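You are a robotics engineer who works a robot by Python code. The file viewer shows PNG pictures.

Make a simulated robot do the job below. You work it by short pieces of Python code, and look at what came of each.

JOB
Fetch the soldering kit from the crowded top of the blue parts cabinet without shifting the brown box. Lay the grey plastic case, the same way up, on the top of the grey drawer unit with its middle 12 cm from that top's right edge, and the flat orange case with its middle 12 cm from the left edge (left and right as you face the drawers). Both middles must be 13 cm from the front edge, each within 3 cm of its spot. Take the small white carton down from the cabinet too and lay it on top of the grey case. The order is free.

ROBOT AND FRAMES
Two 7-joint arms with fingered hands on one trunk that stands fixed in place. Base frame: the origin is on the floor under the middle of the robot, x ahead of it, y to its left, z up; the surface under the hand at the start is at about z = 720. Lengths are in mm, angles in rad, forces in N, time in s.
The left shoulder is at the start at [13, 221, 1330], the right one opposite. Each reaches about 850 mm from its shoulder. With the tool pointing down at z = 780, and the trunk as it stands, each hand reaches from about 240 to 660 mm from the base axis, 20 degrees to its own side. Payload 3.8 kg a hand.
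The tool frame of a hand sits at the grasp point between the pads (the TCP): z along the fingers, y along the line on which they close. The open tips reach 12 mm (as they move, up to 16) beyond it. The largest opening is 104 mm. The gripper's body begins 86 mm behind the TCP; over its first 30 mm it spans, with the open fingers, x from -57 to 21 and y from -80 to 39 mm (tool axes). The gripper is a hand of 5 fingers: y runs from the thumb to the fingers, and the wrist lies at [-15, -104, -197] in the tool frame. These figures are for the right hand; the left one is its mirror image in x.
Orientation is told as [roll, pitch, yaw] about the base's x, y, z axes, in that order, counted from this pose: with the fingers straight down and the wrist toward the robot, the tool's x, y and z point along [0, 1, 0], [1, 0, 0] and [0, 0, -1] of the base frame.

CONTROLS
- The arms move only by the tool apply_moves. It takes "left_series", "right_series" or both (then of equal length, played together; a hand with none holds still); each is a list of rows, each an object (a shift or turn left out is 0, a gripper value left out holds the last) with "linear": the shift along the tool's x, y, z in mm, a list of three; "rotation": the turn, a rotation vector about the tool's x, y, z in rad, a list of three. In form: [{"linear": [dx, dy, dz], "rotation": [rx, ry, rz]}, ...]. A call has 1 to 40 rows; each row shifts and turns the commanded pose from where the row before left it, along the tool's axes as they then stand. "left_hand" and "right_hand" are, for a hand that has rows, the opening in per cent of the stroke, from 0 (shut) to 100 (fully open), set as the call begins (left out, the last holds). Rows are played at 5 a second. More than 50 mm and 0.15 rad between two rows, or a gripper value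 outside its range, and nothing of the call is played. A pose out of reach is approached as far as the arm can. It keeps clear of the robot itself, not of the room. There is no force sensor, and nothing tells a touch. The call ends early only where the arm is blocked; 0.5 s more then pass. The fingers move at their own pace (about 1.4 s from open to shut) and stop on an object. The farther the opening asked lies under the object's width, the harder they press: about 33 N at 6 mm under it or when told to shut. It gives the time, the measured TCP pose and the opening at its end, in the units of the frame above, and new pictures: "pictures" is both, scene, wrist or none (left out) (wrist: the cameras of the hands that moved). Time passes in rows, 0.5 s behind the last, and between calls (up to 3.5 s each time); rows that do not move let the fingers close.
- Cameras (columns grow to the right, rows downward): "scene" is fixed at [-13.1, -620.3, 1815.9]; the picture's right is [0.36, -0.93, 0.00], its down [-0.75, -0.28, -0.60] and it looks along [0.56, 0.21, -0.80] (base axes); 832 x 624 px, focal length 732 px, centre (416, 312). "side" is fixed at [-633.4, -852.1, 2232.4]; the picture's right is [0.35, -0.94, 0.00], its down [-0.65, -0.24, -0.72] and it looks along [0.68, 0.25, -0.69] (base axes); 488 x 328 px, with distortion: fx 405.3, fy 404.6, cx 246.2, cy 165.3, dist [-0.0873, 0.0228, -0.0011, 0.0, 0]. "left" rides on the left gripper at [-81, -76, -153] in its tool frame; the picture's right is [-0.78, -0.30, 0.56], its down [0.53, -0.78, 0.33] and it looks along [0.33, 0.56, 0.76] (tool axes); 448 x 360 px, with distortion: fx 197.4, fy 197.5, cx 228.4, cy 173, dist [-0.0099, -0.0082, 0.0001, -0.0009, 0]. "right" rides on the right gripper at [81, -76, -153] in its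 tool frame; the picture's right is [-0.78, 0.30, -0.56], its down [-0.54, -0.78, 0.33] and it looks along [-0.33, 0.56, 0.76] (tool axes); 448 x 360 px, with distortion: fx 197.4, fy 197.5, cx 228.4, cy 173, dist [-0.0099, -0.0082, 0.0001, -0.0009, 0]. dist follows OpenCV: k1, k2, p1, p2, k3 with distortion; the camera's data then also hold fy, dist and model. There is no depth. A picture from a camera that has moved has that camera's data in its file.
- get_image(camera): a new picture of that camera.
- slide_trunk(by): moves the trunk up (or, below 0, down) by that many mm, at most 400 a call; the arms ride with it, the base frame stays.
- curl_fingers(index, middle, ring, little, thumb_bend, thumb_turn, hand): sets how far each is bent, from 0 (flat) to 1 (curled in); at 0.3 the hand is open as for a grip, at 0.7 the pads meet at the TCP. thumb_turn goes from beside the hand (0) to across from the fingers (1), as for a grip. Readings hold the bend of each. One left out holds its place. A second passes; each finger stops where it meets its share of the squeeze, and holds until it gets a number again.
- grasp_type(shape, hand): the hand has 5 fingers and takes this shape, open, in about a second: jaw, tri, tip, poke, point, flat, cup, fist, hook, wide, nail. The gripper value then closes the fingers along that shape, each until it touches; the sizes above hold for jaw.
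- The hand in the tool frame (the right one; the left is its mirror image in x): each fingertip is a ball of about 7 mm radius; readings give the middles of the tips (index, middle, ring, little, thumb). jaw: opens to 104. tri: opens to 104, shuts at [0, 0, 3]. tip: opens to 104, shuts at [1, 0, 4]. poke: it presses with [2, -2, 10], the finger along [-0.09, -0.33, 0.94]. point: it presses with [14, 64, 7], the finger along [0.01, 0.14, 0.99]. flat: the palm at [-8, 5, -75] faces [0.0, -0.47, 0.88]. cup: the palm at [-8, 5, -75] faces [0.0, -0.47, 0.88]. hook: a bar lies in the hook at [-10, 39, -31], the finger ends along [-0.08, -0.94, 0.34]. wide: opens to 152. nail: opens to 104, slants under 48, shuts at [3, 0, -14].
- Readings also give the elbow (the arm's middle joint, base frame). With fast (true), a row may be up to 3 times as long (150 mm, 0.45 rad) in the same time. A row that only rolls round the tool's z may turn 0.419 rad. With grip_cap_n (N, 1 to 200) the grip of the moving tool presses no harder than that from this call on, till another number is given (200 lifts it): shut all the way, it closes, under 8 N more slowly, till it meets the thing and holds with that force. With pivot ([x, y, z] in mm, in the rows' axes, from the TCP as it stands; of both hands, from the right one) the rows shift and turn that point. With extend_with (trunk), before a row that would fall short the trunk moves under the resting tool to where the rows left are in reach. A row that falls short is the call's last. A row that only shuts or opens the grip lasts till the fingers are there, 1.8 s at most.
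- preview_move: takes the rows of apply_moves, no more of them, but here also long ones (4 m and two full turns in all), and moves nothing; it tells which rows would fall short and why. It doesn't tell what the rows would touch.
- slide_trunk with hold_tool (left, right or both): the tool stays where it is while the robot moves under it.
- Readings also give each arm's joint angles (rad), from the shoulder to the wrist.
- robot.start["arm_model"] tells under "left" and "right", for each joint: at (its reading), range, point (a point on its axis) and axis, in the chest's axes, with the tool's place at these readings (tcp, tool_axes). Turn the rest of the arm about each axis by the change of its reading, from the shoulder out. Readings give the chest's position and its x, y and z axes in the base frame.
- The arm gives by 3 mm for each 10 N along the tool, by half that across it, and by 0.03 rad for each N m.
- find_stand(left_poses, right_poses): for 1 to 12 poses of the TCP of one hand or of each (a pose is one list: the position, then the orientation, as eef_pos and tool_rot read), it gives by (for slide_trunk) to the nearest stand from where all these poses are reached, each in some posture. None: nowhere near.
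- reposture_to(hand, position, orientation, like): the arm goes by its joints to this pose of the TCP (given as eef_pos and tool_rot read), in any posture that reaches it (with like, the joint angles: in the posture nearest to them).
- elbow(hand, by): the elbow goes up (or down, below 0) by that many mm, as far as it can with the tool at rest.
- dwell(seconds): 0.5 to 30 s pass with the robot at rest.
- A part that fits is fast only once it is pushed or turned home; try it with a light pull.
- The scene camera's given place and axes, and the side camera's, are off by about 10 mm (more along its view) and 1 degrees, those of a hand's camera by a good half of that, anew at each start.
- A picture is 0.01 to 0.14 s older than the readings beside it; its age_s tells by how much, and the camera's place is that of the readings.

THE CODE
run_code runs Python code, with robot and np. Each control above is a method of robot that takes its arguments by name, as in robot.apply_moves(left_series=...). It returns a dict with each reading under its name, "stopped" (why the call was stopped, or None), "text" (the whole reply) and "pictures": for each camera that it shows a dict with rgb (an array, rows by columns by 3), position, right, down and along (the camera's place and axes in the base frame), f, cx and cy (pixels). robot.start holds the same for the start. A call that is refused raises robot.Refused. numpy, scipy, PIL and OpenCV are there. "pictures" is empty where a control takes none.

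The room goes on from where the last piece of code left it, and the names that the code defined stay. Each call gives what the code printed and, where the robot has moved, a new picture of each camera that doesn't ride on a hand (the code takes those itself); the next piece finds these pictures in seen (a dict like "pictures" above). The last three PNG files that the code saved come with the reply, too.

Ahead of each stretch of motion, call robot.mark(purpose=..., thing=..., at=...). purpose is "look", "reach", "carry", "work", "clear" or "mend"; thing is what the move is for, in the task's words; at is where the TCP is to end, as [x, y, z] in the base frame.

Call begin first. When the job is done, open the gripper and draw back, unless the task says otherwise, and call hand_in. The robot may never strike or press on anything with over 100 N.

Request:
begin()

```text
The code runs in /workdir/runs/start0.
t: 0.0
left_eef_pos: [511.9, -44.8, 1298.2]
left_tool_rot: [-0.001, 0.0, 0.0]
left_gripper_width: 103.6
left_shape: jaw
left_bend: [0.3, 0.3, 0.3, 0.3, 0.3, 0.97]
left_fingertips: [[-6.3, 57.4, 2.6], [11.6, 59.9, 4.4], [27.4, 60.0, 0.3], [42.6, 57.1, -19.3], [0.1, -59.3, 2.2]]
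left_joint angles: [1.429, 0.066, -0.892, 1.492, 0.658, -1.923, 0.962]
left_elbow: [304.7, 218.3, 1306.1]
right_eef_pos: [333.1, -426.4, 1245.4]
right_tool_rot: [0.0, -0.001, -0.001]
right_gripper_width: 103.9
right_shape: jaw
right_bend: [0.3, 0.3, 0.3, 0.3, 0.3, 0.97]
right_fingertips: [[6.4, 58.7, 2.9], [-10.8, 59.0, 4.1], [-27.9, 59.4, -0.2], [-42.9, 57.0, -19.0], [-0.4, -58.7, 1.4]]
right_joint angles: [-0.155, 1.038, 0.887, 2.229, 1.286, -1.789, 0.223]
right_elbow: [12.3, -485.1, 1200.5]
trunk travel left (down, up): [-400.0, 56.0]
chest position: [-28.0, 0.1, 1330.1]
chest axes: [[1.0, 0.0002, -0.0097], [-0.0002, 1.0, 0.0001], [0.0097, -0.0001, 1.0]]
at 0 s; pictures: scene, side
```

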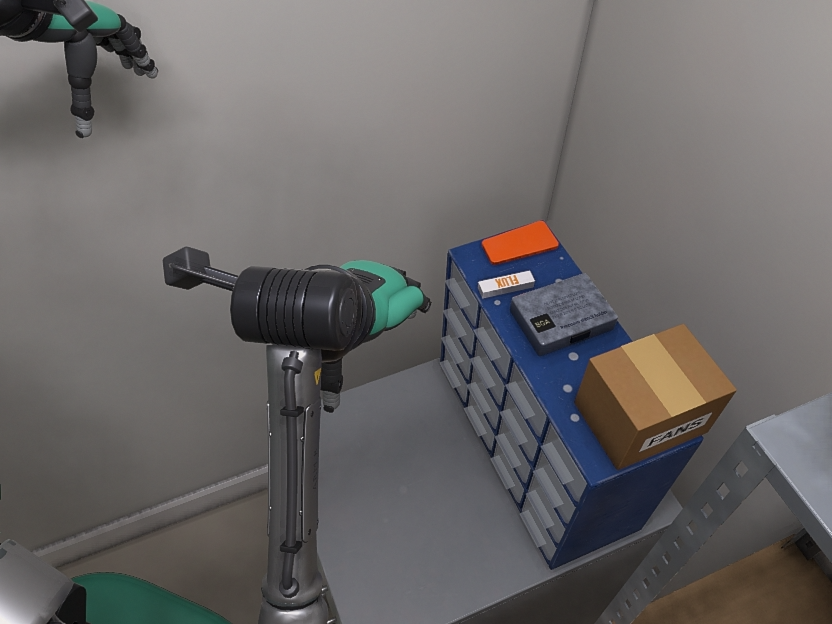

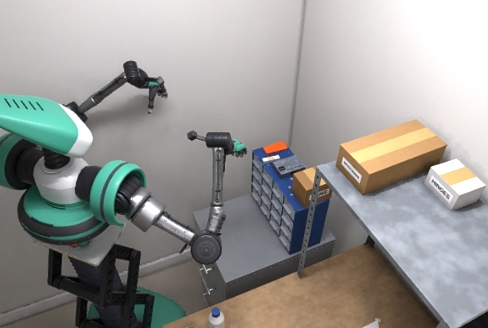

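```python
from PIL import Image
import cv2
print(robot.start.keys())
print(robot.start['arm_model'])
P0={}
for c in ['scene','side','left','right']:
    r=robot.get_image(camera=c)
    p=r['pictures'][c]; P0[c]=p
    print(c,{k:v for k,v in p.items() if k!='rgb'})
def save(p,name,box=None,s=1):
    im=Image.fromarray(p['rgb'])
    if box: im=im.crop(box)
    if s!=1: im=im.resize((int(im.width*s),int(im.height*s)),Image.BICUBIC)
    im.save(name)
save(P0['left'],'l.png',s=2);save(P0['right'],'r.png',s=2);save(P0['side'],'side.png',(150,100,400,328),4)
```

```text
dict_keys(['stopped', 'text', 't', 'left_eef_pos', 'left_tool_rot', 'left_gripper_width', 'left_shape', 'left_bend', 'left_fingertips', 'left_joint angles', 'left_elbow', 'right_eef_pos', 'right_tool_rot', 'right_gripper_width', 'right_shape', 'right_bend', 'right_fingertips', 'right_joint angles', 'right_elbow', 'trunk travel left (down, up)', 'chest position', 'chest axes', 'pictures', 'arm_model'])
{'left': {'at': [1.42925, 0.06632, -0.89256, 1.49226, 0.65799, -1.92265, 0.96115], 'range': [[-1.15192, 2.96706], [-0.40143, 2.56563], [-2.56563, 2.56563], [0.03491, 2.51327], [-2.86234, 2.86234], [-2.00713, 2.00713], [-3.00197, 3.00197]], 'point': [[39.8, 152.2, 0.2], [39.8, 221.3, 0.2], [126.3, 227.1, -12.1], [332.4, 217.6, -22.7], [383.9, 140.6, 34.8], [432.2, -31.0, 168.9], [465.7, -31.0, 125.3]], 'axis': [[0.0, -1.0, 0.0001], [0.141, 0.0001, 0.99], [-0.9878, -0.0662, 0.1407], [-0.0686, -0.6261, -0.7767], [-0.2165, 0.7693, -0.601], [-0.6498, -0.573, -0.4994], [-0.6093, -0.0001, 0.7929]], 'slides': [False, False, False, False, False, False, False], 'tcp': [538.5, -46.0, -27.4], 'tool_axes': [[-0.0004, 1.0, -0.0002], [1.0, 0.0004, 0.0094], [0.0094, -0.0002, -1.0]]}, 'right': {'at': [-0.15568, 1.03917, 0.88733, 2.22896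, 1.28578, -1.78826, 0.22305], 'range': [[-1.15192, 2.96706], [-0.40143, 2.56563], [-2.56563, 2.56563], [0.03491, 2.51327], [-2.86234, 2.86234], [-2.00713, 2.00713], [-3.00197, 3.00197]], 'point': [[39.8, -151.9, 0.3], [39.8, -220.9, 0.3], [32.9, -296.5, -43.6], [38.4, -484.3, -129.3], [115.1, -488.9, -52.0], [254.2, -440.6, 115.6], [287.7, -440.6, 71.9]], 'axis': [[0.0, -1.0, 0.0001], [-0.9879, 0.0, 0.1549], [-0.0786, -0.862, -0.5008], [-0.6817, -0.3201, 0.6579], [0.6235, 0.2164, 0.7513], [0.1758, -0.9751, 0.1349], [0.6093, 0.0001, -0.7929]], 'slides': [False, False, False, False, False, False, False], 'tcp': [360.5, -425.6, -80.7], 'tool_axes': [[-0.0004, 1.0, -0.0002], [1.0, 0.0004, 0.0095], [0.0095, -0.0002, -1.0]]}}
scene {'position': array([ -13.1, -620.3, 1815.9]), 'right': array([ 0.3552, -0.9348,  0.    ]), 'down': array([-0.7453, -0.2832, -0.6036]), 'along': array([ 0.5642,  0.2144, -0.7973]), 'f': 731.6, 'cx': 416.0, 'cy': 312.0, 'age_s': 0.068}
side {'position': array([-633.4, -852.1, 2232.4]), 'right': array([ 0.348 , -0.9375,  0.    ]), 'down': array([-0.6459, -0.2397, -0.7248]), 'along': array([ 0.6795,  0.2522, -0.689 ]), 'f': 405.3, 'cx': 246.2, 'cy': 165.3, 'fy': 404.6, 'dist': array([-0.0873,  0.0228, -0.0011,  0.    ,  0.    ]), 'model': 'radial', 'age_s': 0.04}
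left {'position': array([ 435.3, -127.9, 1449.7]), 'right': array([-0.2943, -0.7762, -0.5576]), 'down': array([-0.7777,  0.5336, -0.3324]), 'along': array([ 0.5555,  0.3358, -0.7607]), 'f': 197.4, 'cx': 228.4, 'cy': 173.0, 'fy': 197.5, 'dist': array([-0.0099, -0.0082,  0.0001, -0.0009,  0.    ]), 'model': 'radial', 'age_s': 0.035}
right {'position': array([ 256.9, -344.7, 1397.7]), 'right': array([ 0.2967, -0.776 ,  0.5567]), 'down': array([-0.7765, -0.5353, -0.3323]), 'along': array([ 0.5558, -0.3336, -0.7614]), 'f': 197.4, 'cx': 228.4, 'cy': 173.0, 'fy': 197.5, 'dist': array([-0.0099, -0.0082,  0.0001, -0.0009,  0.    ]), 'model': 'radial', 'age_s': 0.027}
at 0 s; pictures: l.png, r.png, side.png
```

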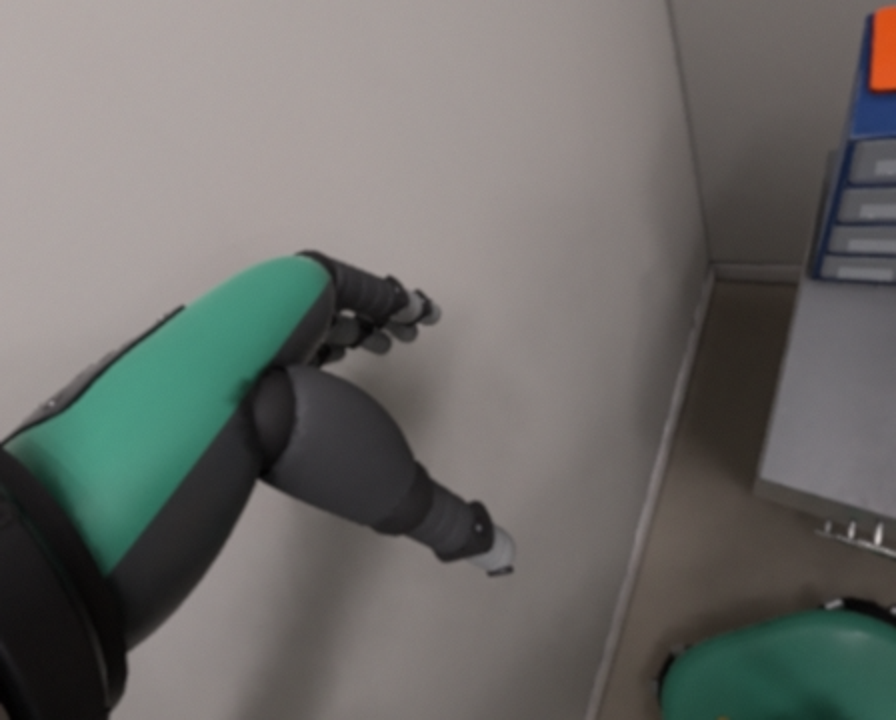

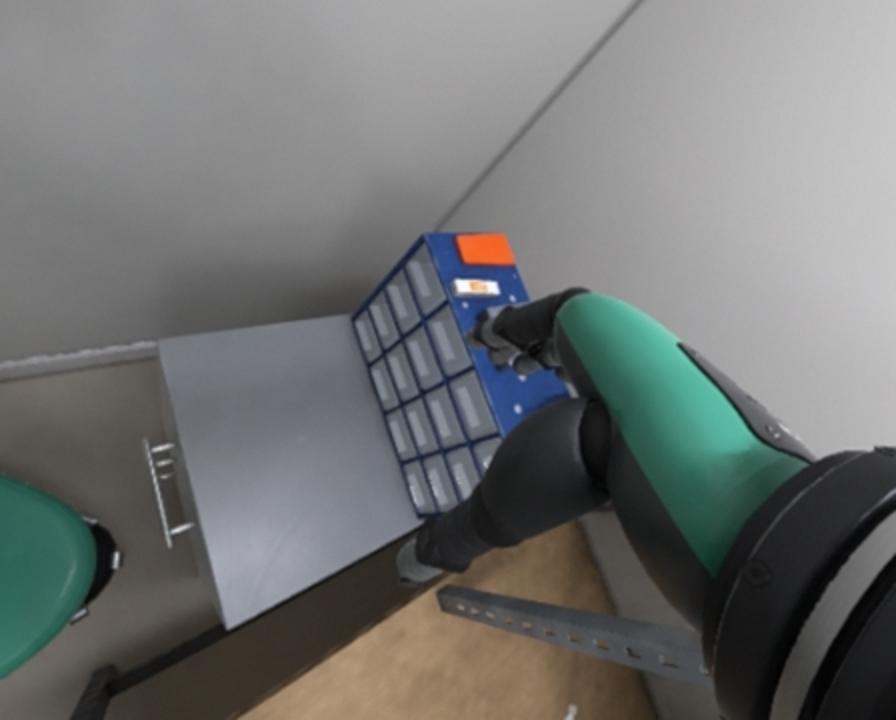

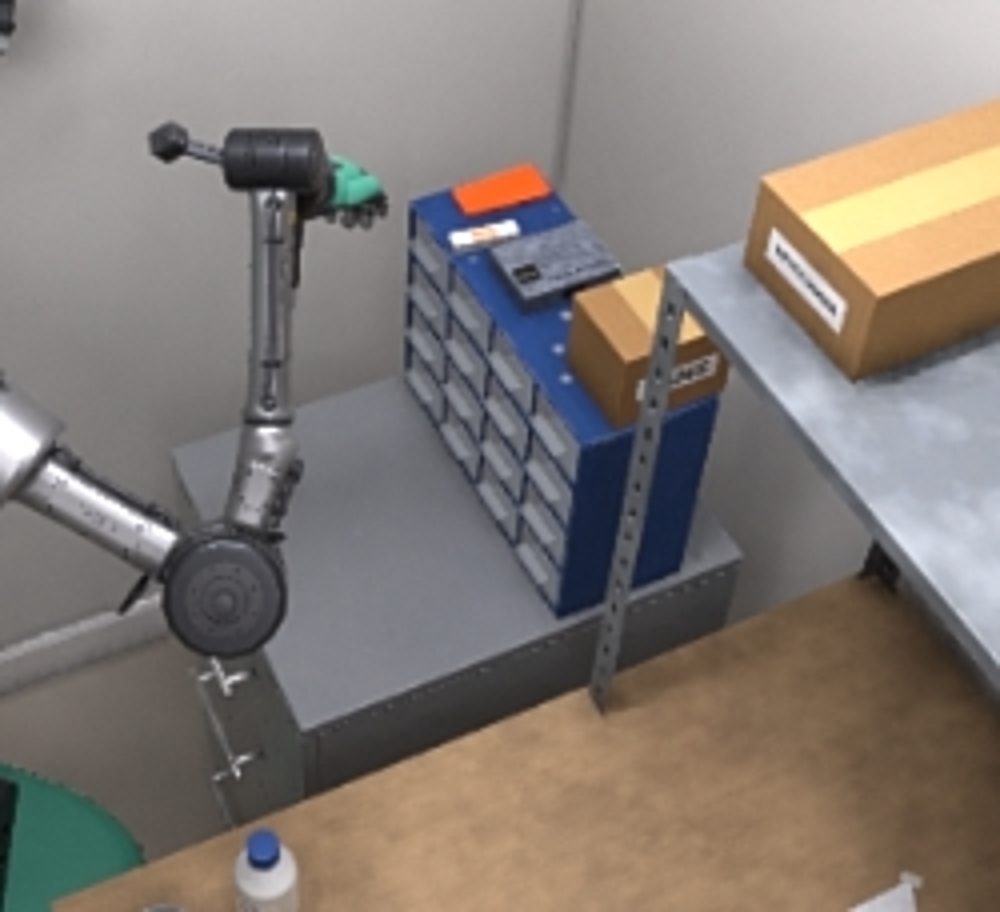

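```python
from PIL import ImageDraw
def grid(p,name,box,s,step=10):
    im=Image.fromarray(p['rgb']).crop(box)
    im=im.resize((int(im.width*s),int(im.height*s)),Image.BICUBIC)
    d=ImageDraw.Draw(im)
    for x in range((box[0]//step+1)*step,box[2],step):
        X=(x-box[0]+0.5)*s
        d.line([(X,0),(X,8)],fill=(255,255,0)); 
        if x%(2*step)==0: d.text((X-8,9),str(x),fill=(255,255,0))
    for y in range((box[1]//step+1)*step,box[3],step):
        Y=(y-box[1]+0.5)*s
        d.line([(0,Y),(8,Y)],fill=(255,255,0))
        if y%(2*step)==0: d.text((10,Y-5),str(y),fill=(255,255,0))
    im.save(name)
grid(P0['scene'],'a.png',(430,200,650,380),5)
grid(P0['scene'],'b.png',(480,300,760,600),4)
grid(P0['right'],'c.png',(60,100,300,330),5)
```

```text
at 0 s; pictures: a.png, b.png, c.png
```

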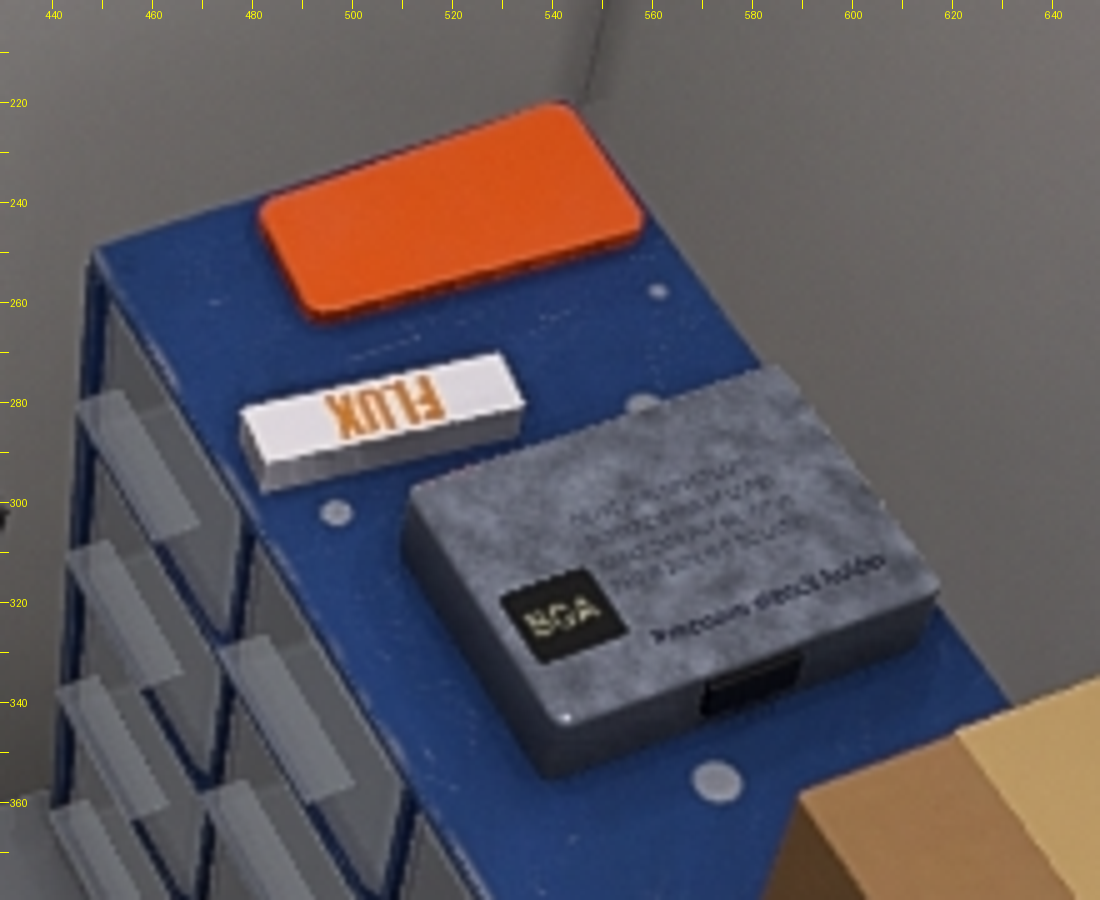

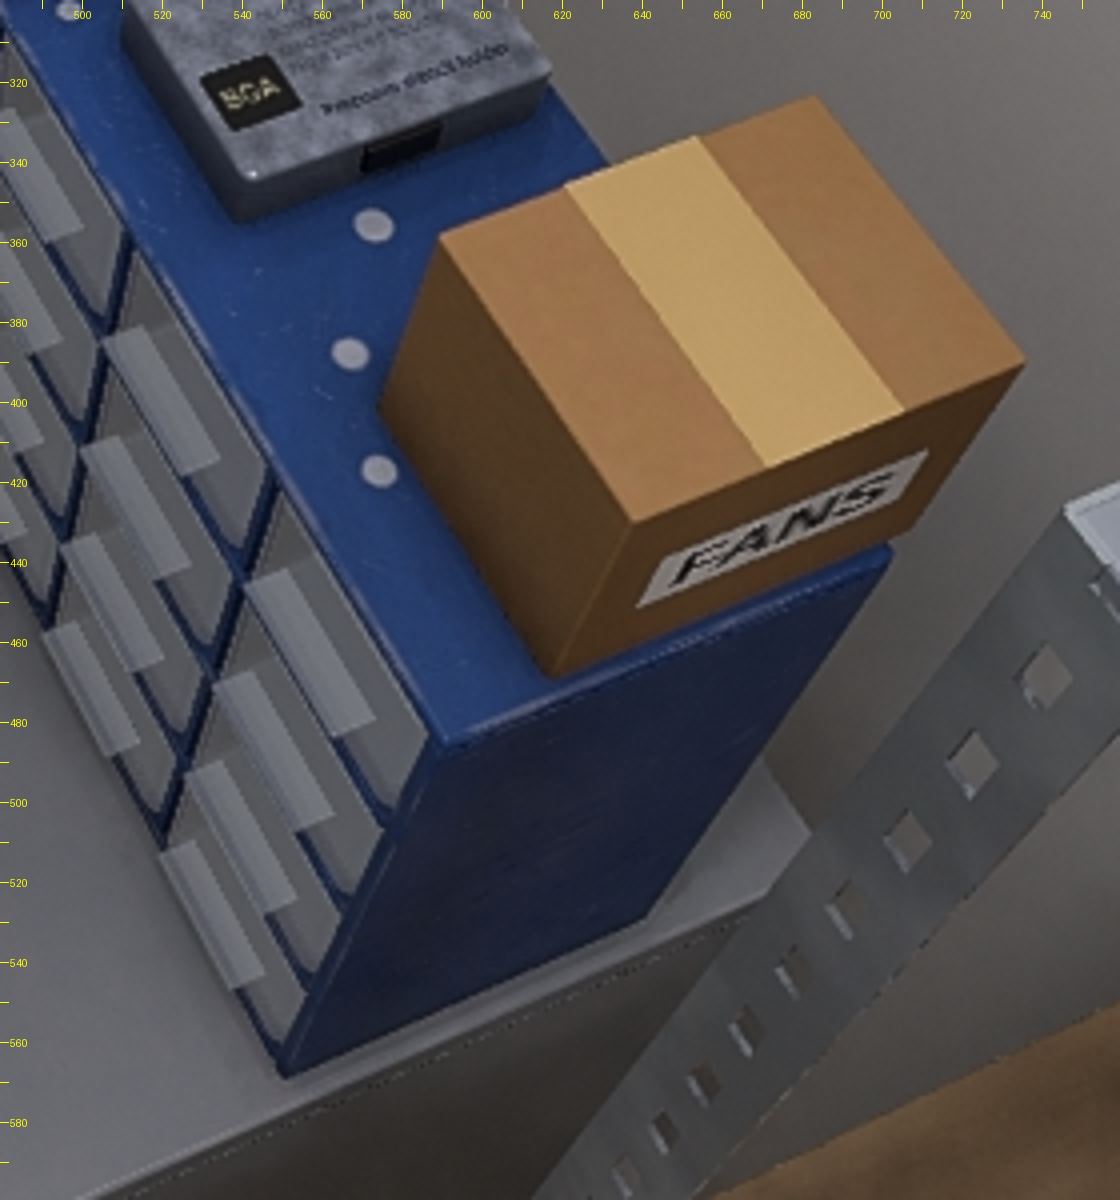

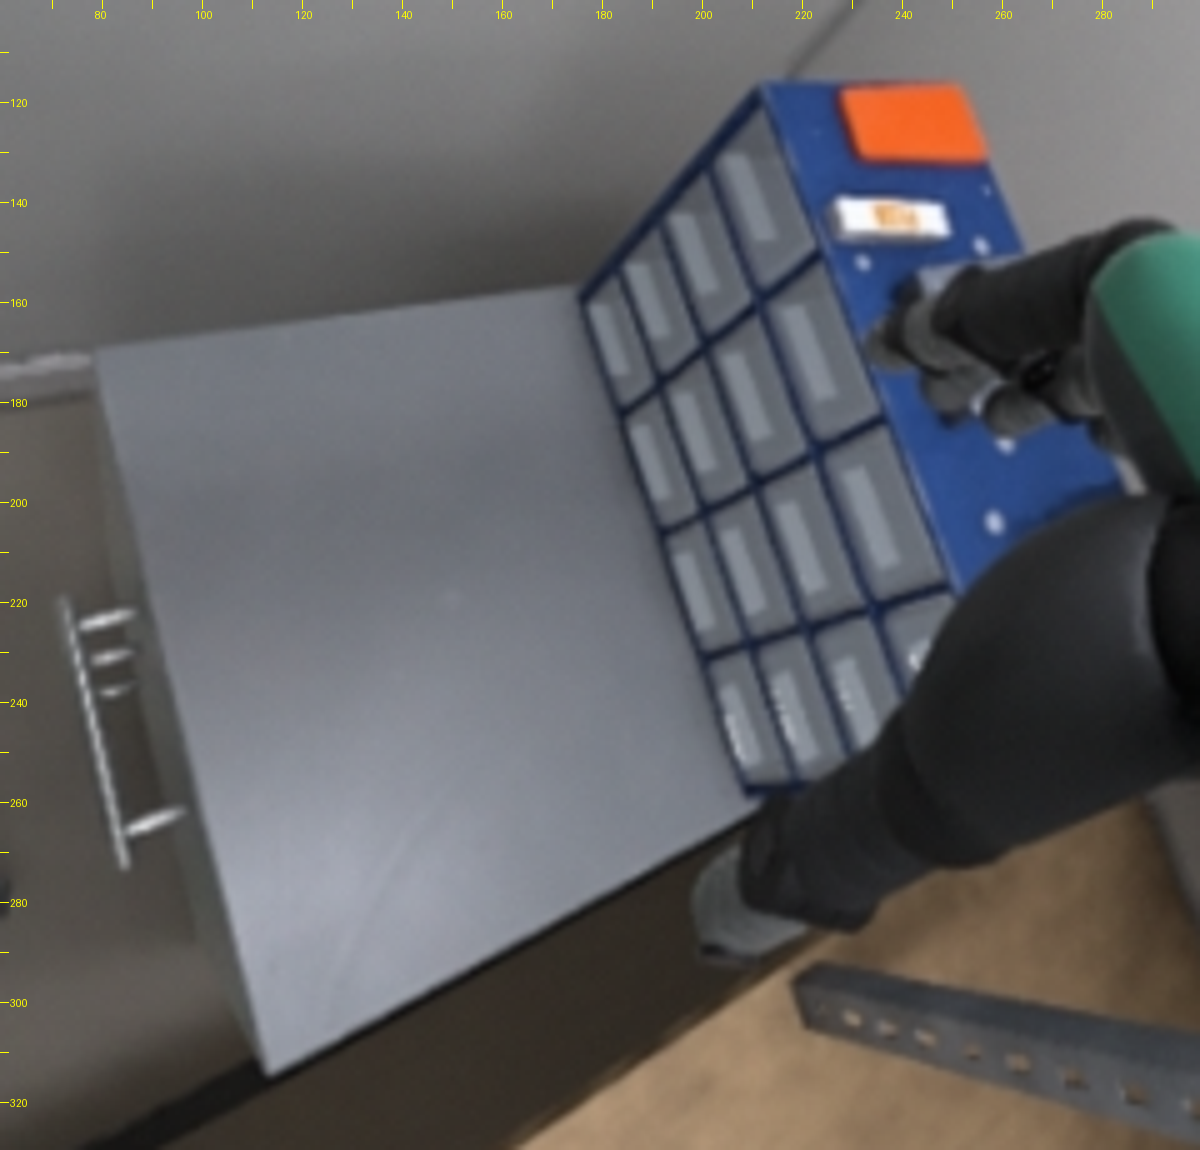

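```python
from scipy.spatial.transform import Rotation as Rot
from scipy.optimize import least_squares
np.set_printoptions(precision=1,suppress=True,linewidth=150)
def camR(p):
    R=np.array([p['right'],p['down'],p['along']],float)
    U,_,Vt=np.linalg.svd(R); return U@Vt
def K(p): return np.array([[p['f'],0,p['cx']],[0,p.get('fy',p['f']),p['cy']],[0,0,1.]])
def D(p): return np.array(p.get('dist',np.zeros(5)),float)
def corr(p,c):
    R=camR(p); 
    if c is None: return R,np.array(p['position'],float)
    return Rot.from_rotvec(c[3:]).as_matrix()@R, np.array(p['position'])+R.T@c[:3]
def proj(p,X,c=None):
    R,t=corr(p,c); X=np.atleast_2d(X).astype(float)
    Y=(X-t)@R.T; x=Y[:,0]/Y[:,2]; y=Y[:,1]/Y[:,2]; k=D(p); r2=x*x+y*y
    f=1+k[0]*r2+k[1]*r2**2+k[4]*r2**3
    xd=x*f+2*k[2]*x*y+k[3]*(r2+2*x*x); yd=y*f+k[2]*(r2+2*y*y)+2*k[3]*x*y
    return np.stack([p['f']*xd+p['cx'],p.get('fy',p['f'])*yd+p['cy']],1)
def ray(p,uv,c=None):
    R,t=corr(p,c)
    n=cv2.undistortPoints(np.array([[uv]],float),K(p),D(p))[0,0]
    d=R.T@np.array([n[0],n[1],1]); return t,d/np.linalg.norm(d)
def onz(p,uv,z,c=None):
    t,d=ray(p,uv,c); return t+d*(z-t[2])/d[2]
def tri(obs):
    A=np.zeros((3,3));b=np.zeros(3)
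    for p,uv,c in obs:
        t,d=ray(p,uv,c); M=np.eye(3)-np.outer(d,d);A+=M;b+=M@t
    return np.linalg.solve(A,b)
sa=lambda X,Y:(430+X/5-.5,200+Y/5-.5)
sb=lambda X,Y:(480+X/4-.5,300+Y/4-.5)
rc=lambda X,Y:(60+X/5-.5,100+Y/5-.5)
sd=lambda X,Y:(150+X/4-.5,100+Y/4-.5)
lf=lambda X,Y:(X/2-.5,Y/2-.5)
pts={
'cTFL':{'scene':sa(94,250),'right':rc(762,84),'side':sd(411,201),'left':lf(868,14)},
'cBFR':{'scene':sb(286,1078),'right':rc(747,797),'side':sd(558,617)},
'cBFL':{'right':rc(579,298),'left':lf(811,278),'side':sd(404,378)},
'cTFR':{'scene':sb(443,745),'side':sd(581,446)},
'cTBR':{'scene':sb(893,548),'side':sd(720,398)},
's1':{'scene':sa(336,513),'right':rc(863,262),'side':sd(473,260)},
's2':{'scene':sa(658,291),'right':rc(986,190)},
's3':{'scene':sa(717,781),'right':rc(1006,444),'side':sd(566,315)},
's4':{'scene':sb(350,354),'right':rc(995,522),'side':sd(558,349)},
's5':{'scene':sb(379,471),'side':sd(566,379)},
'dFL':{'right':rc(97,348),'left':lf(757,478),'side':sd(172,450)},
'dFR':{'right':rc(270,1076),'side':sd(304,729)},
'dBR':{'side':sd(743,555)},
'boxTFL':{'scene':sb(440,235),'side':sd(571,294)},
'boxTFR':{'scene':sb(634,520),'side':sd(624,362)},
'cartTFL':{'scene':sa(240,409),'right':rc(836,197)},
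'cartTBR':{'scene':sa(525,401),'right':rc(951,231)},
'cartTBL':{'scene':sa(499,351),'right':rc(944,200)},
'cartTFR':{'scene':sa(261,462),'right':rc(843,229)},
'gTFL':{'scene':sa(410,487),'right':rc(916,268),'side':sd(491,251)},
}
for k,o in pts.items():
    if len(o)>1:
        X=tri([(P0[c],uv,None) for c,uv in o.items()])
        print(k,X,{c:(proj(P0[c],X)[0]-uv).round(1).tolist() for c,uv in o.items()})
```

```text
cTFL [ 655.8 -414.  1068.9] {'scene': [-0.1, -13.8], 'right': [12.2, -8.4], 'side': [2.5, -5.8], 'left': [15.0, 48.6]}
cBFR [ 382.1 -679.6  736.8] {'scene': [-1.2, -1.7], 'right': [-0.9, 1.0], 'side': [1.0, -0.3]}
cBFL [ 674.1 -403.1  721.3] {'right': [-0.3, -3.6], 'left': [2.7, 4.9], 'side': [2.5, -0.4]}
cTFR [ 376.3 -680.1 1034.6] {'scene': [-3.0, 1.1], 'side': [0.9, -0.4]}
cTBR [ 485.8 -792.2 1032.7] {'scene': [-2.3, 1.4], 'side': [0.6, -0.5]}
s1 [ 600.8 -499.4 1020.1] {'scene': [-4.4, 1.6], 'right': [0.7, -0.8], 'side': [1.2, 0.1]}
s2 [ 730.5 -567.  1001.7] {'scene': [0.0, 1.6], 'right': [0.3, -0.7]}
s3 [ 552.2 -617.6 1022.1] {'scene': [-4.6, 0.1], 'right': [0.6, -0.2], 'side': [1.1, 0.2]}
s4 [ 504.1 -622.6 1020.8] {'scene': [-4.0, -0.8], 'right': [0.1, 0.4], 'side': [1.1, -0.0]}
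s5 [ 456.1 -642.6 1034.2] {'scene': [-2.9, 1.2], 'side': [0.9, -0.4]}
dFL [ 467.1 -175.1  706.2] {'right': [-2.2, -4.2], 'left': [2.0, 2.3], 'side': [2.1, 1.0]}
dFR [ 161.4 -472.1  732.2] {'right': [-2.9, 0.9], 'side': [1.5, -0.4]}
boxTFL [ 465.8 -636.9 1144.4] {'scene': [-4.1, 2.2], 'side': [1.1, -0.7]}
boxTFR [ 404.2 -704.8 1135.2] {'scene': [-3.3, 1.7], 'side': [0.9, -0.5]}
cartTFL [ 626.8 -469.3 1020.9] {'scene': [-0.1, 2.3], 'right': [0.5, -1.1]}
cartTBR [ 660.7 -542.9 1019.8] {'scene': [-0.0, 1.4], 'right': [0.3, -0.6]}
cartTBL [ 675.5 -531.1 1021.1] {'scene': [-0.0, 1.0], 'right': [0.2, -0.5]}
cartTFR [ 611.1 -480.4 1020.6] {'scene': [-0.2, 2.2], 'right': [0.5, -1.1]}
gTFL [ 598.9 -519.2 1042.5] {'scene': [-4.1, 1.8], 'right': [0.6, -0.7], 'side': [1.1, -0.0]}
at 0 s; pictures: none, as the robot has not moved
```

```python
R0=np.array([[0,1,0],[1,0,0],[0,0,-1]],float).T
def toolR(rpy): return Rot.from_euler('xyz',rpy).as_matrix()@R0
def tips(r,h): 
    R=toolR(r[h+'_tool_rot']); return np.array(r[h+'_eef_pos'])+np.array(r[h+'_fingertips'])@R.T
S=robot.start
for h in ['left','right']:
    T=tips(S,h); print(h,T)
    for c in ['scene','side',h]: print(c,proj(P0[c],T).round(1).tolist())
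def marks(p,name,box,s,X,c=None,col=(255,0,0),lines=None):
    im=Image.fromarray(p['rgb']).crop(box)
    im=im.resize((int(im.width*s),int(im.height*s)),Image.BICUBIC)
    d=ImageDraw.Draw(im)
    if X is not None and len(X):
        for u,v in proj(p,X,c):
            x=(u-box[0]+.5)*s;y=(v-box[1]+.5)*s
            d.ellipse([x-2,y-2,x+2,y+2],fill=col)
    for L in (lines or []):
        L=np.array(L,float); Q=np.concatenate([np.linspace(L[i],L[i+1],10) for i in range(len(L)-1)])
        uv=proj(p,Q,c); d.line([((u-box[0]+.5)*s,(v-box[1]+.5)*s) for u,v in uv],fill=(0,255,0),width=1)
    im.save(name)
marks(P0['scene'],'a.png',(50,20,180,150),7,tips(S,'left'))
marks(P0['scene'],'b.png',(300,250,450,430),6,tips(S,'right'))
grid(P0['left'],'c.png',(330,0,448,300),4)
```

```text
left [[ 569.3  -51.1 1295.6]
 [ 571.8  -33.2 1293.8]
 [ 571.9  -17.4 1297.9]
 [ 569.    -2.2 1317.5]
 [ 452.6  -44.7 1296. ]]
scene [[141.1, 74.3], [129.9, 71.2], [117.6, 65.4], [99.8, 49.4], [75.5, 132.6]]
side [[165.7, 95.2], [162.3, 94.4], [158.8, 92.9], [154.6, 88.6], [150.0, 110.4]]
left [[216.5, 162.1], [205.1, 169.7], [192.7, 175.8], [170.9, 179.4], [248.8, 277.5]]
right [[ 391.8 -420.1 1242.6]
 [ 392.1 -437.3 1241.4]
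 [ 392.5 -454.4 1245.7]
 [ 390.  -469.4 1264.5]
 [ 274.4 -426.7 1243.9]]
scene [[372.5, 299.5], [388.6, 304.9], [404.8, 306.8], [418.2, 301.2], [328.6, 396.4]]
side [[233.0, 152.2], [237.4, 153.4], [241.8, 153.6], [245.5, 151.1], [222.3, 173.4]]
right [[239.4, 161.4], [250.2, 169.9], [263.6, 176.4], [284.8, 179.9], [207.0, 277.0]]
at 0 s; pictures: a.png, b.png, c.png
```

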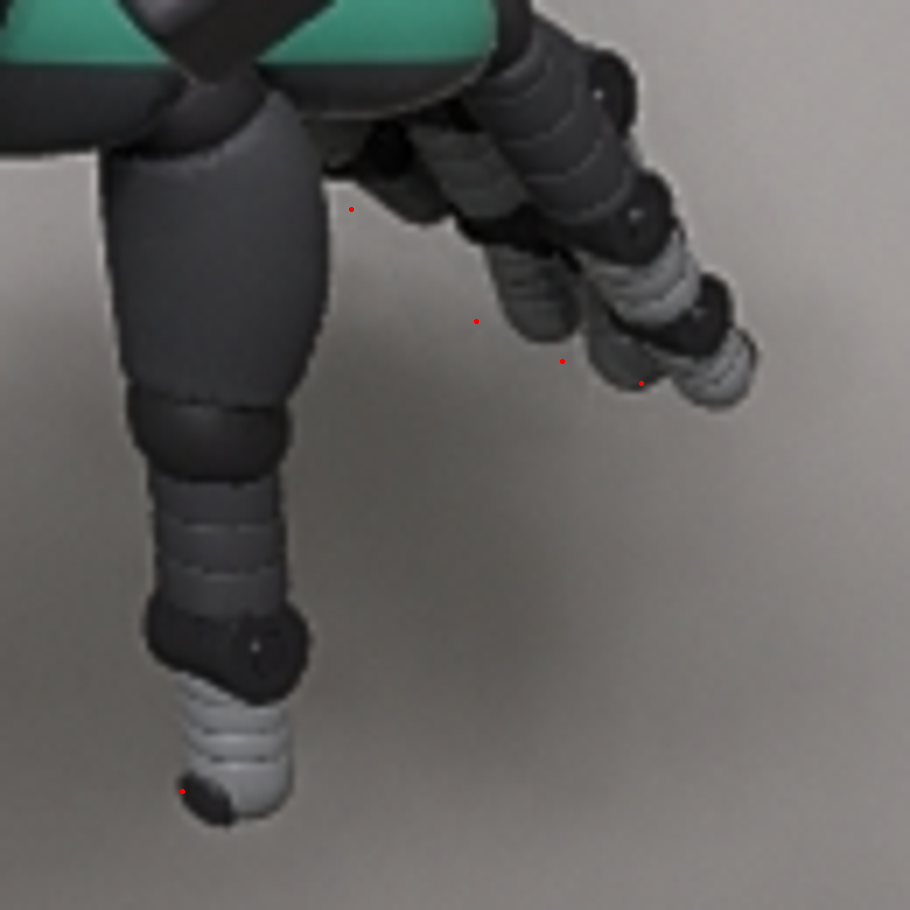

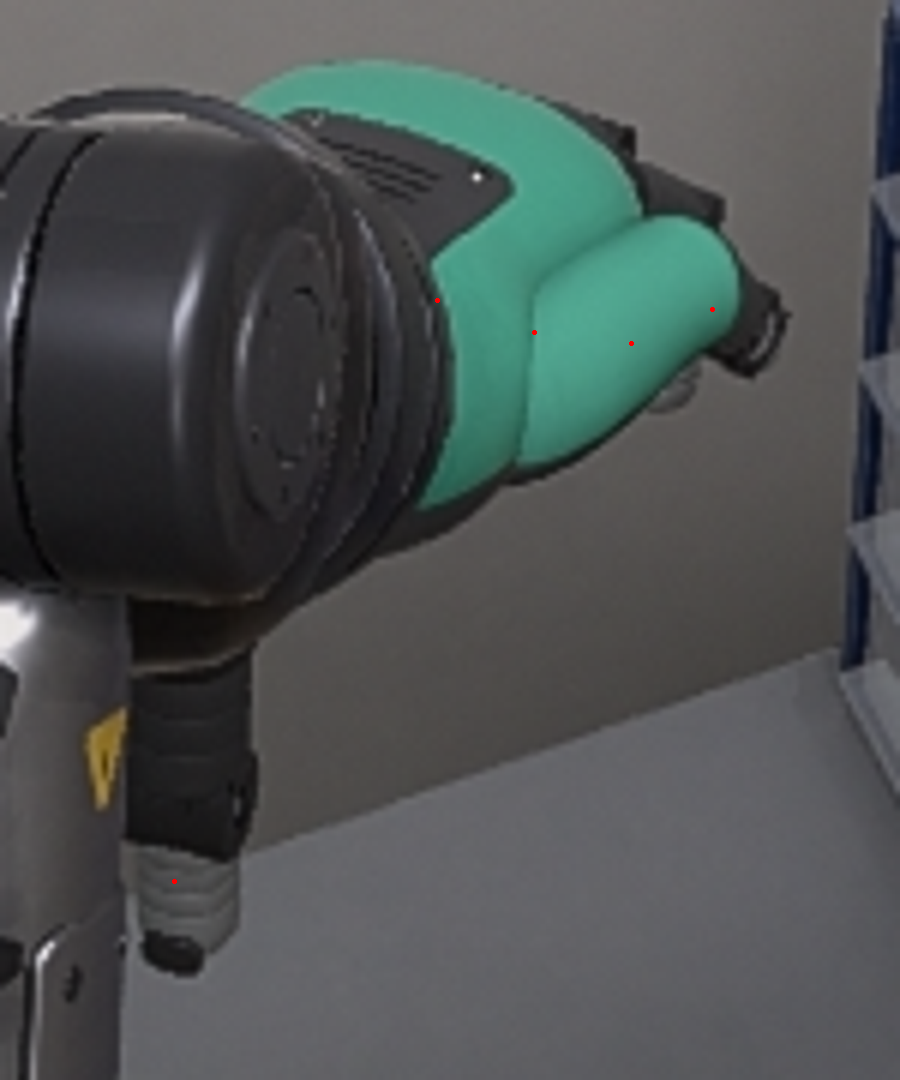

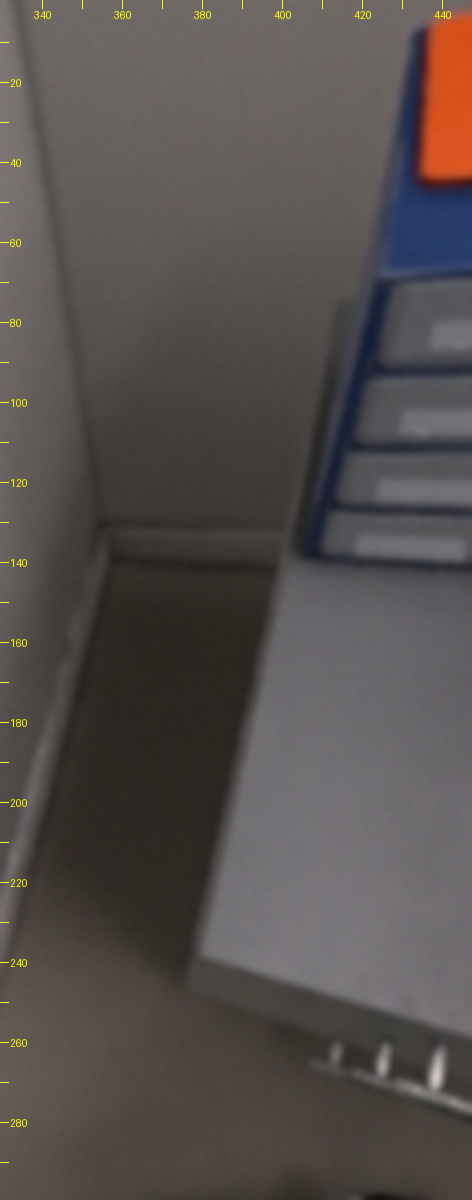

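```python
la=lambda X,Y:(330+X/4-.5,Y/4-.5)
pts['cTFL']['left']=la(379,272); pts['cBFL']['left']=la(300,558); pts['dFL']['left']=la(199,955)
pts['cTBL']={'left':la(415,33),'scene':sa(562,95)}
pts['cBBR']={'scene':sb(645,918),'side':sd(680,572)}
pts['dBL']={'left':la(338,302)}
TL=tips(S,'left');TR=tips(S,'right')
known=[('scene',TL[0],(151.5,72.4),1.5),('scene',TL[1],(138.9,69.8),1.5),('scene',TL[2],(126.6,63.1),1.5),('scene',TL[4],(84.8,130.9),1.5),
('scene',TR[4],(331.2,402),2),('scene',TR[2],(410.8,312.5),2),('right',TR[4],rc(740,905),3),('left',TL[4],lf(494,549),3),('left',TL[0],lf(427,308),3)]
cams=['scene','side','left','right']
def uframe(th): return np.array([-np.sin(-th),-np.cos(th),0]),np.array([np.cos(th),np.sin(th),0])
# b = (cos th, sin th); a (right, facing drawers) = (sin th, -cos th)
def uframe(th): return np.array([np.sin(th),-np.cos(th),0]),np.array([np.cos(th),np.sin(th),0])
free=['boxTFL','boxTFR','cartTFL','cartTBR','cartTBL','cartTFR','gTFL']
spots=['s1','s2','s3','s4','s5']
def model(x):
    th,ox,oy,z0,W,Dp,a0,a1,b0,b1,z1,dth=x[:12]
    a,b=uframe(th); O=np.array([ox,oy,0]); U=lambda A,B,Z:O+a*A+b*B+np.array([0,0,Z])
    M={'dFL':U(0,0,z0),'dFR':U(W,0,z0),'dBR':U(W,Dp,z0),'dBL':U(0,Dp,z0)}
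    for n,A,B,Z in [('cTFL',a0,b0,z1),('cTFR',a1,b0,z1),('cTBL',a0,b1,z1),('cTBR',a1,b1,z1),('cBFL',a0,b0,z0),('cBFR',a1,b0,z0),('cBBR',a1,b1,z0)]:
        M[n]=U(A-dth*(B-b0),B+dth*(A-(a0+a1)/2),Z)
    i=12
    for n in spots: M[n]=np.array([x[i],x[i+1],z1]); i+=2
    for n in free: M[n]=x[i:i+3]; i+=3
    C={c:x[i+6*j:i+6*j+6] for j,c in enumerate(cams)}
    return M,C
sig={'scene':np.array([8,8,14,.012,.012,.012]),'side':np.array([8,8,14,.012,.012,.012]),'left':np.array([4,4,7,.007,.007,.007]),'right':np.array([4,4,7,.007,.007,.007])}
edges=[('scene',sb(100,1197),'dFR','dBR'),('scene',sb(760,893),'dFR','dBR'),('scene',(300+260/6-.5,250+855/6-.5),'dFL','dBL'),('scene',(300+820/6-.5,250+652/6-.5),'dFL','dBL'),('right',rc(500,295),'dFL','dBL'),('right',rc(700,838),'dFR','dBR'),('left',la(465,1035),'dFL','dFR'),('left',la(280,560),'dFL','dBL')]
def linres(p,uv,A,B,c):
    t,d=ray(p,uv,c); n=np.cross(A-t,B-t); n/=np.linalg.norm(n); return (n@d)*p['f']
def res(x):
    M,C=model(x); r=[]
    for k,o in pts.items():
        for c,uv in o.items():
            w=3 if k in('cTBL','dBL') else 1
            r+=list((proj(P0[c],M[k],C[c])[0]-uv)/(0.8*w))
    for c,X,uv,s in known: r+=list((proj(P0[c],X,C[c])[0]-uv)/s)
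    for c,uv,A,B in edges: r.append(linres(P0[c],uv,M[A],M[B],C[c]))
    for c in cams: r+=list(C[c]/sig[c])
    r.append((x[3]-720)/10); r.append(x[11]/0.03)
    return np.array(r)
x0=[-0.8,467,-175,720,420,560,10,410,310,470,1020,0]
for n in spots: x0+=list(tri([(P0[c],uv,None) for c,uv in pts[n].items()])[:2])
for n in free: x0+=list(tri([(P0[c],uv,None) for c,uv in pts[n].items()]))
x0+=[0]*24
sol=least_squares(res,np.array(x0,float),loss='soft_l1',x_scale='jac')
M,C=model(sol.x)
print(sol.cost,np.degrees(sol.x[0]),sol.x[1:11],sol.x[11])
cov=np.linalg.inv(sol.jac.T@sol.jac); print('sd',np.sqrt(np.diag(cov))[:12]*np.r_[57.3,[1]*11])
for k in pts: print(k,M[k],{c:(proj(P0[c],M[k],C[c])[0]-uv).round(1).tolist() for c,uv in pts[k].items()})
for c in cams: print(c,C[c][:3],np.degrees(C[c][3:]))
for c,X,uv,s in known: print(c,proj(P0[c],X,C[c])[0]-uv)
```

```text
14.04516871456558 -44.83264520808809 [ 466.  -171.5  721.6  418.1  546.2   10.   407.4  309.6  467.3 1019.6] -0.003594229890184123
sd [0.3 3.  2.8 5.9 3.  5.4 1.9 2.8 2.5 3.4 4.  0. ]
cTFL [ 679.1 -397.4 1019.6] {'scene': [-0.2, 0.1], 'right': [0.3, -0.5], 'side': [-0.1, 0.2], 'left': [-0.1, 0.4]}
cBFR [ 397.9 -678.2  721.6] {'scene': [-0.2, -0.1], 'right': [-0.3, 0.3], 'side': [-0.1, 0.6]}
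cBFL [ 679.1 -397.4  721.6] {'right': [0.1, -0.3], 'left': [0.3, 0.3], 'side': [0.7, 0.2]}
cTFR [ 397.9 -678.2 1019.6] {'scene': [0.3, -0.6], 'side': [0.3, 0.0]}
cTBR [ 509.3 -789.8 1019.6] {'scene': [0.1, 1.2], 'side': [-0.4, -0.3]}
s1 [ 613.1 -493.5 1019.6] {'scene': [-0.1, 0.0], 'right': [0.2, 0.0], 'side': [-0.1, -0.1]}
s2 [ 726.5 -554.4 1019.6] {'scene': [-0.1, -0.0], 'right': [0.3, 0.1]}
s3 [ 566.  -613.7 1019.6] {'scene': [0.0, 0.1], 'right': [-0.1, -0.4], 'side': [0.1, 0.2]}
s4 [ 515.6 -619.1 1019.6] {'scene': [0.0, -0.1], 'right': [-0.2, 0.2], 'side': [-0.0, 0.1]}
s5 [ 477.8 -638.3 1019.6] {'scene': [0.0, -0.0], 'side': [-0.1, 0.1]}
dFL [ 466.  -171.5  721.6] {'right': [-0.7, -0.2], 'left': [-0.0, -0.2], 'side': [-0.1, 0.1]}
dFR [ 171.3 -468.   721.6] {'right': [0.3, -0.2], 'side': [-0.1, 0.1]}
dBR [ 558.6 -853.1  721.6] {'side': [-0.1, -0.2]}
boxTFL [ 491.7 -632.2 1127.7] {'scene': [-0.1, 0.1], 'side': [0.4, -0.2]}
boxTFR [ 427.2 -702.1 1120.5] {'scene': [-0.0, 0.0], 'side': [0.2, -0.1]}
cartTFL [ 628.  -459.4 1032.3] {'scene': [-0.0, 0.0], 'right': [0.0, -0.0]}
cartTBR [ 660.8 -531.9 1032.7] {'scene': [0.0, -0.1], 'right': [-0.1, 0.2]}
cartTBL [ 674.1 -520.1 1034.8] {'scene': [0.0, -0.3], 'right': [-0.2, 0.6]}
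cartTFR [ 613.3 -470.7 1031. ] {'scene': [-0.0, 0.0], 'right': [0.0, -0.1]}
gTFL [ 610.4 -513.1 1043.4] {'scene': [0.1, 0.2], 'right': [-0.1, -0.1], 'side': [-0.2, -0.4]}
cTBL [ 790.5 -509.  1019.6] {'left': [-0.3, -1.4], 'scene': [1.0, 1.2]}
cBBR [ 509.3 -789.8  721.6] {'scene': [0.0, -0.4], 'side': [-0.2, -0.2]}
dBL [ 853.4 -556.6  721.6] {'left': [-0.9, -0.3]}
scene [-1.6 -3.7  4.9] [-0.1  0.3  1.2]
side [ 1.1 -2.7 -2.4] [-0.1 -0.1  0.4]
left [2.  6.2 8.3] [ 0.4 -0.3 -0.2]
right [ 1.3 -4.5 -9.7] [-0.9  0.2 -0.6]
scene [-1.   0.6]
scene [ 0.5 -0.1]
scene [0.6 0.6]
scene [-1.2 -0.5]
scene [ 0.8 -0.8]
scene [-0.5 -0.3]
right [ 0.8 -0.1]
left [ 0.  -0.6]
left [0.1 1.1]
at 0 s; pictures: none, as the robot has not moved
```

```python
th=sol.x[0]; ua,ub=uframe(th); UO=np.array([sol.x[1],sol.x[2],0]); Z0=sol.x[3]; Z1=sol.x[10]; UW=sol.x[4]
def U(A,B,Z): return UO+ua*A+ub*B+np.array([0,0,Z])
def toU(X): X=np.array(X)-UO; return np.stack([X@ua,X@ub,X[...,2]],-1)
def rect(p,c,z,name,Ar=(-20,440),Br=(280,520),s=2.5):
    A,B=np.meshgrid(np.arange(Ar[0],Ar[1],1/s),np.arange(Br[1],Br[0],-1/s))
    X=UO+A.reshape(-1,1)*ua+B.reshape(-1,1)*ub+np.array([0,0,z])
    uv=proj(p,X,c).reshape(A.shape+(2,)).astype(np.float32)
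    im=Image.fromarray(cv2.remap(p['rgb'],uv[...,0],uv[...,1],cv2.INTER_CUBIC)); d=ImageDraw.Draw(im)
    for a in range(int(np.ceil(Ar[0]/20))*20,Ar[1],20):
        x=(a-Ar[0])*s; d.line([(x,0),(x,8)],fill=(255,255,0)); d.text((x-8,9),str(a),fill=(255,255,0))
    for b in range(int(np.ceil(Br[0]/20))*20,Br[1],20):
        y=(Br[1]-b)*s; d.line([(0,y),(8,y)],fill=(255,255,0)); d.text((10,y-5),str(b),fill=(255,255,0))
    if name: im.save(name)
    return im
rect(P0['scene'],C['scene'],Z1,'a.png'); rect(P0['right'],C['right'],Z1,'b.png')
ps,cs=P0['scene'],C['scene']
def height(top,bot,z):
    Bp=onz(ps,bot,z,cs); t,d=ray(ps,top,cs); s=((Bp-t)[:2]@d[:2])/(d[:2]@d[:2]); T=t+s*d
    return toU(Bp),toU(T)
print('carton',height(sa(261,462),sa(262,493),Z1),height(sa(525,401),sa(520,434),Z1))
print('grey',height(sa(562,727),sa(548,781),Z1),height(sa(938,588),sa(922,640),Z1))
print('box',height(sb(634,520),sb(552,680),Z1),height(sb(440,235),sb(378,408),Z1))
grid(P0['scene'],'c.png',(470,210,570,305),11,5)
```

```text
carton (array([ 110.3,  315.7, 1019.6]), array([ 109.6,  314.5, 1033. ])) (array([ 119.5,  391.9, 1019.6]), array([ 119.2,  391.5, 1033.9]))
grey (array([ 225.6,  341.9, 1019.6]), array([ 225.7,  342. , 1044.4])) (array([ 224.8,  457.2, 1019.6]), array([ 224.1,  456.6, 1042.4]))
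box (array([ 402.9,  348.4, 1019.6]), array([ 402.6,  348.2, 1117.6])) (array([ 303.2,  348.6, 1019.6]), array([ 303.4,  348.7, 1117.2]))
at 0 s; pictures: a.png, b.png, c.png
```

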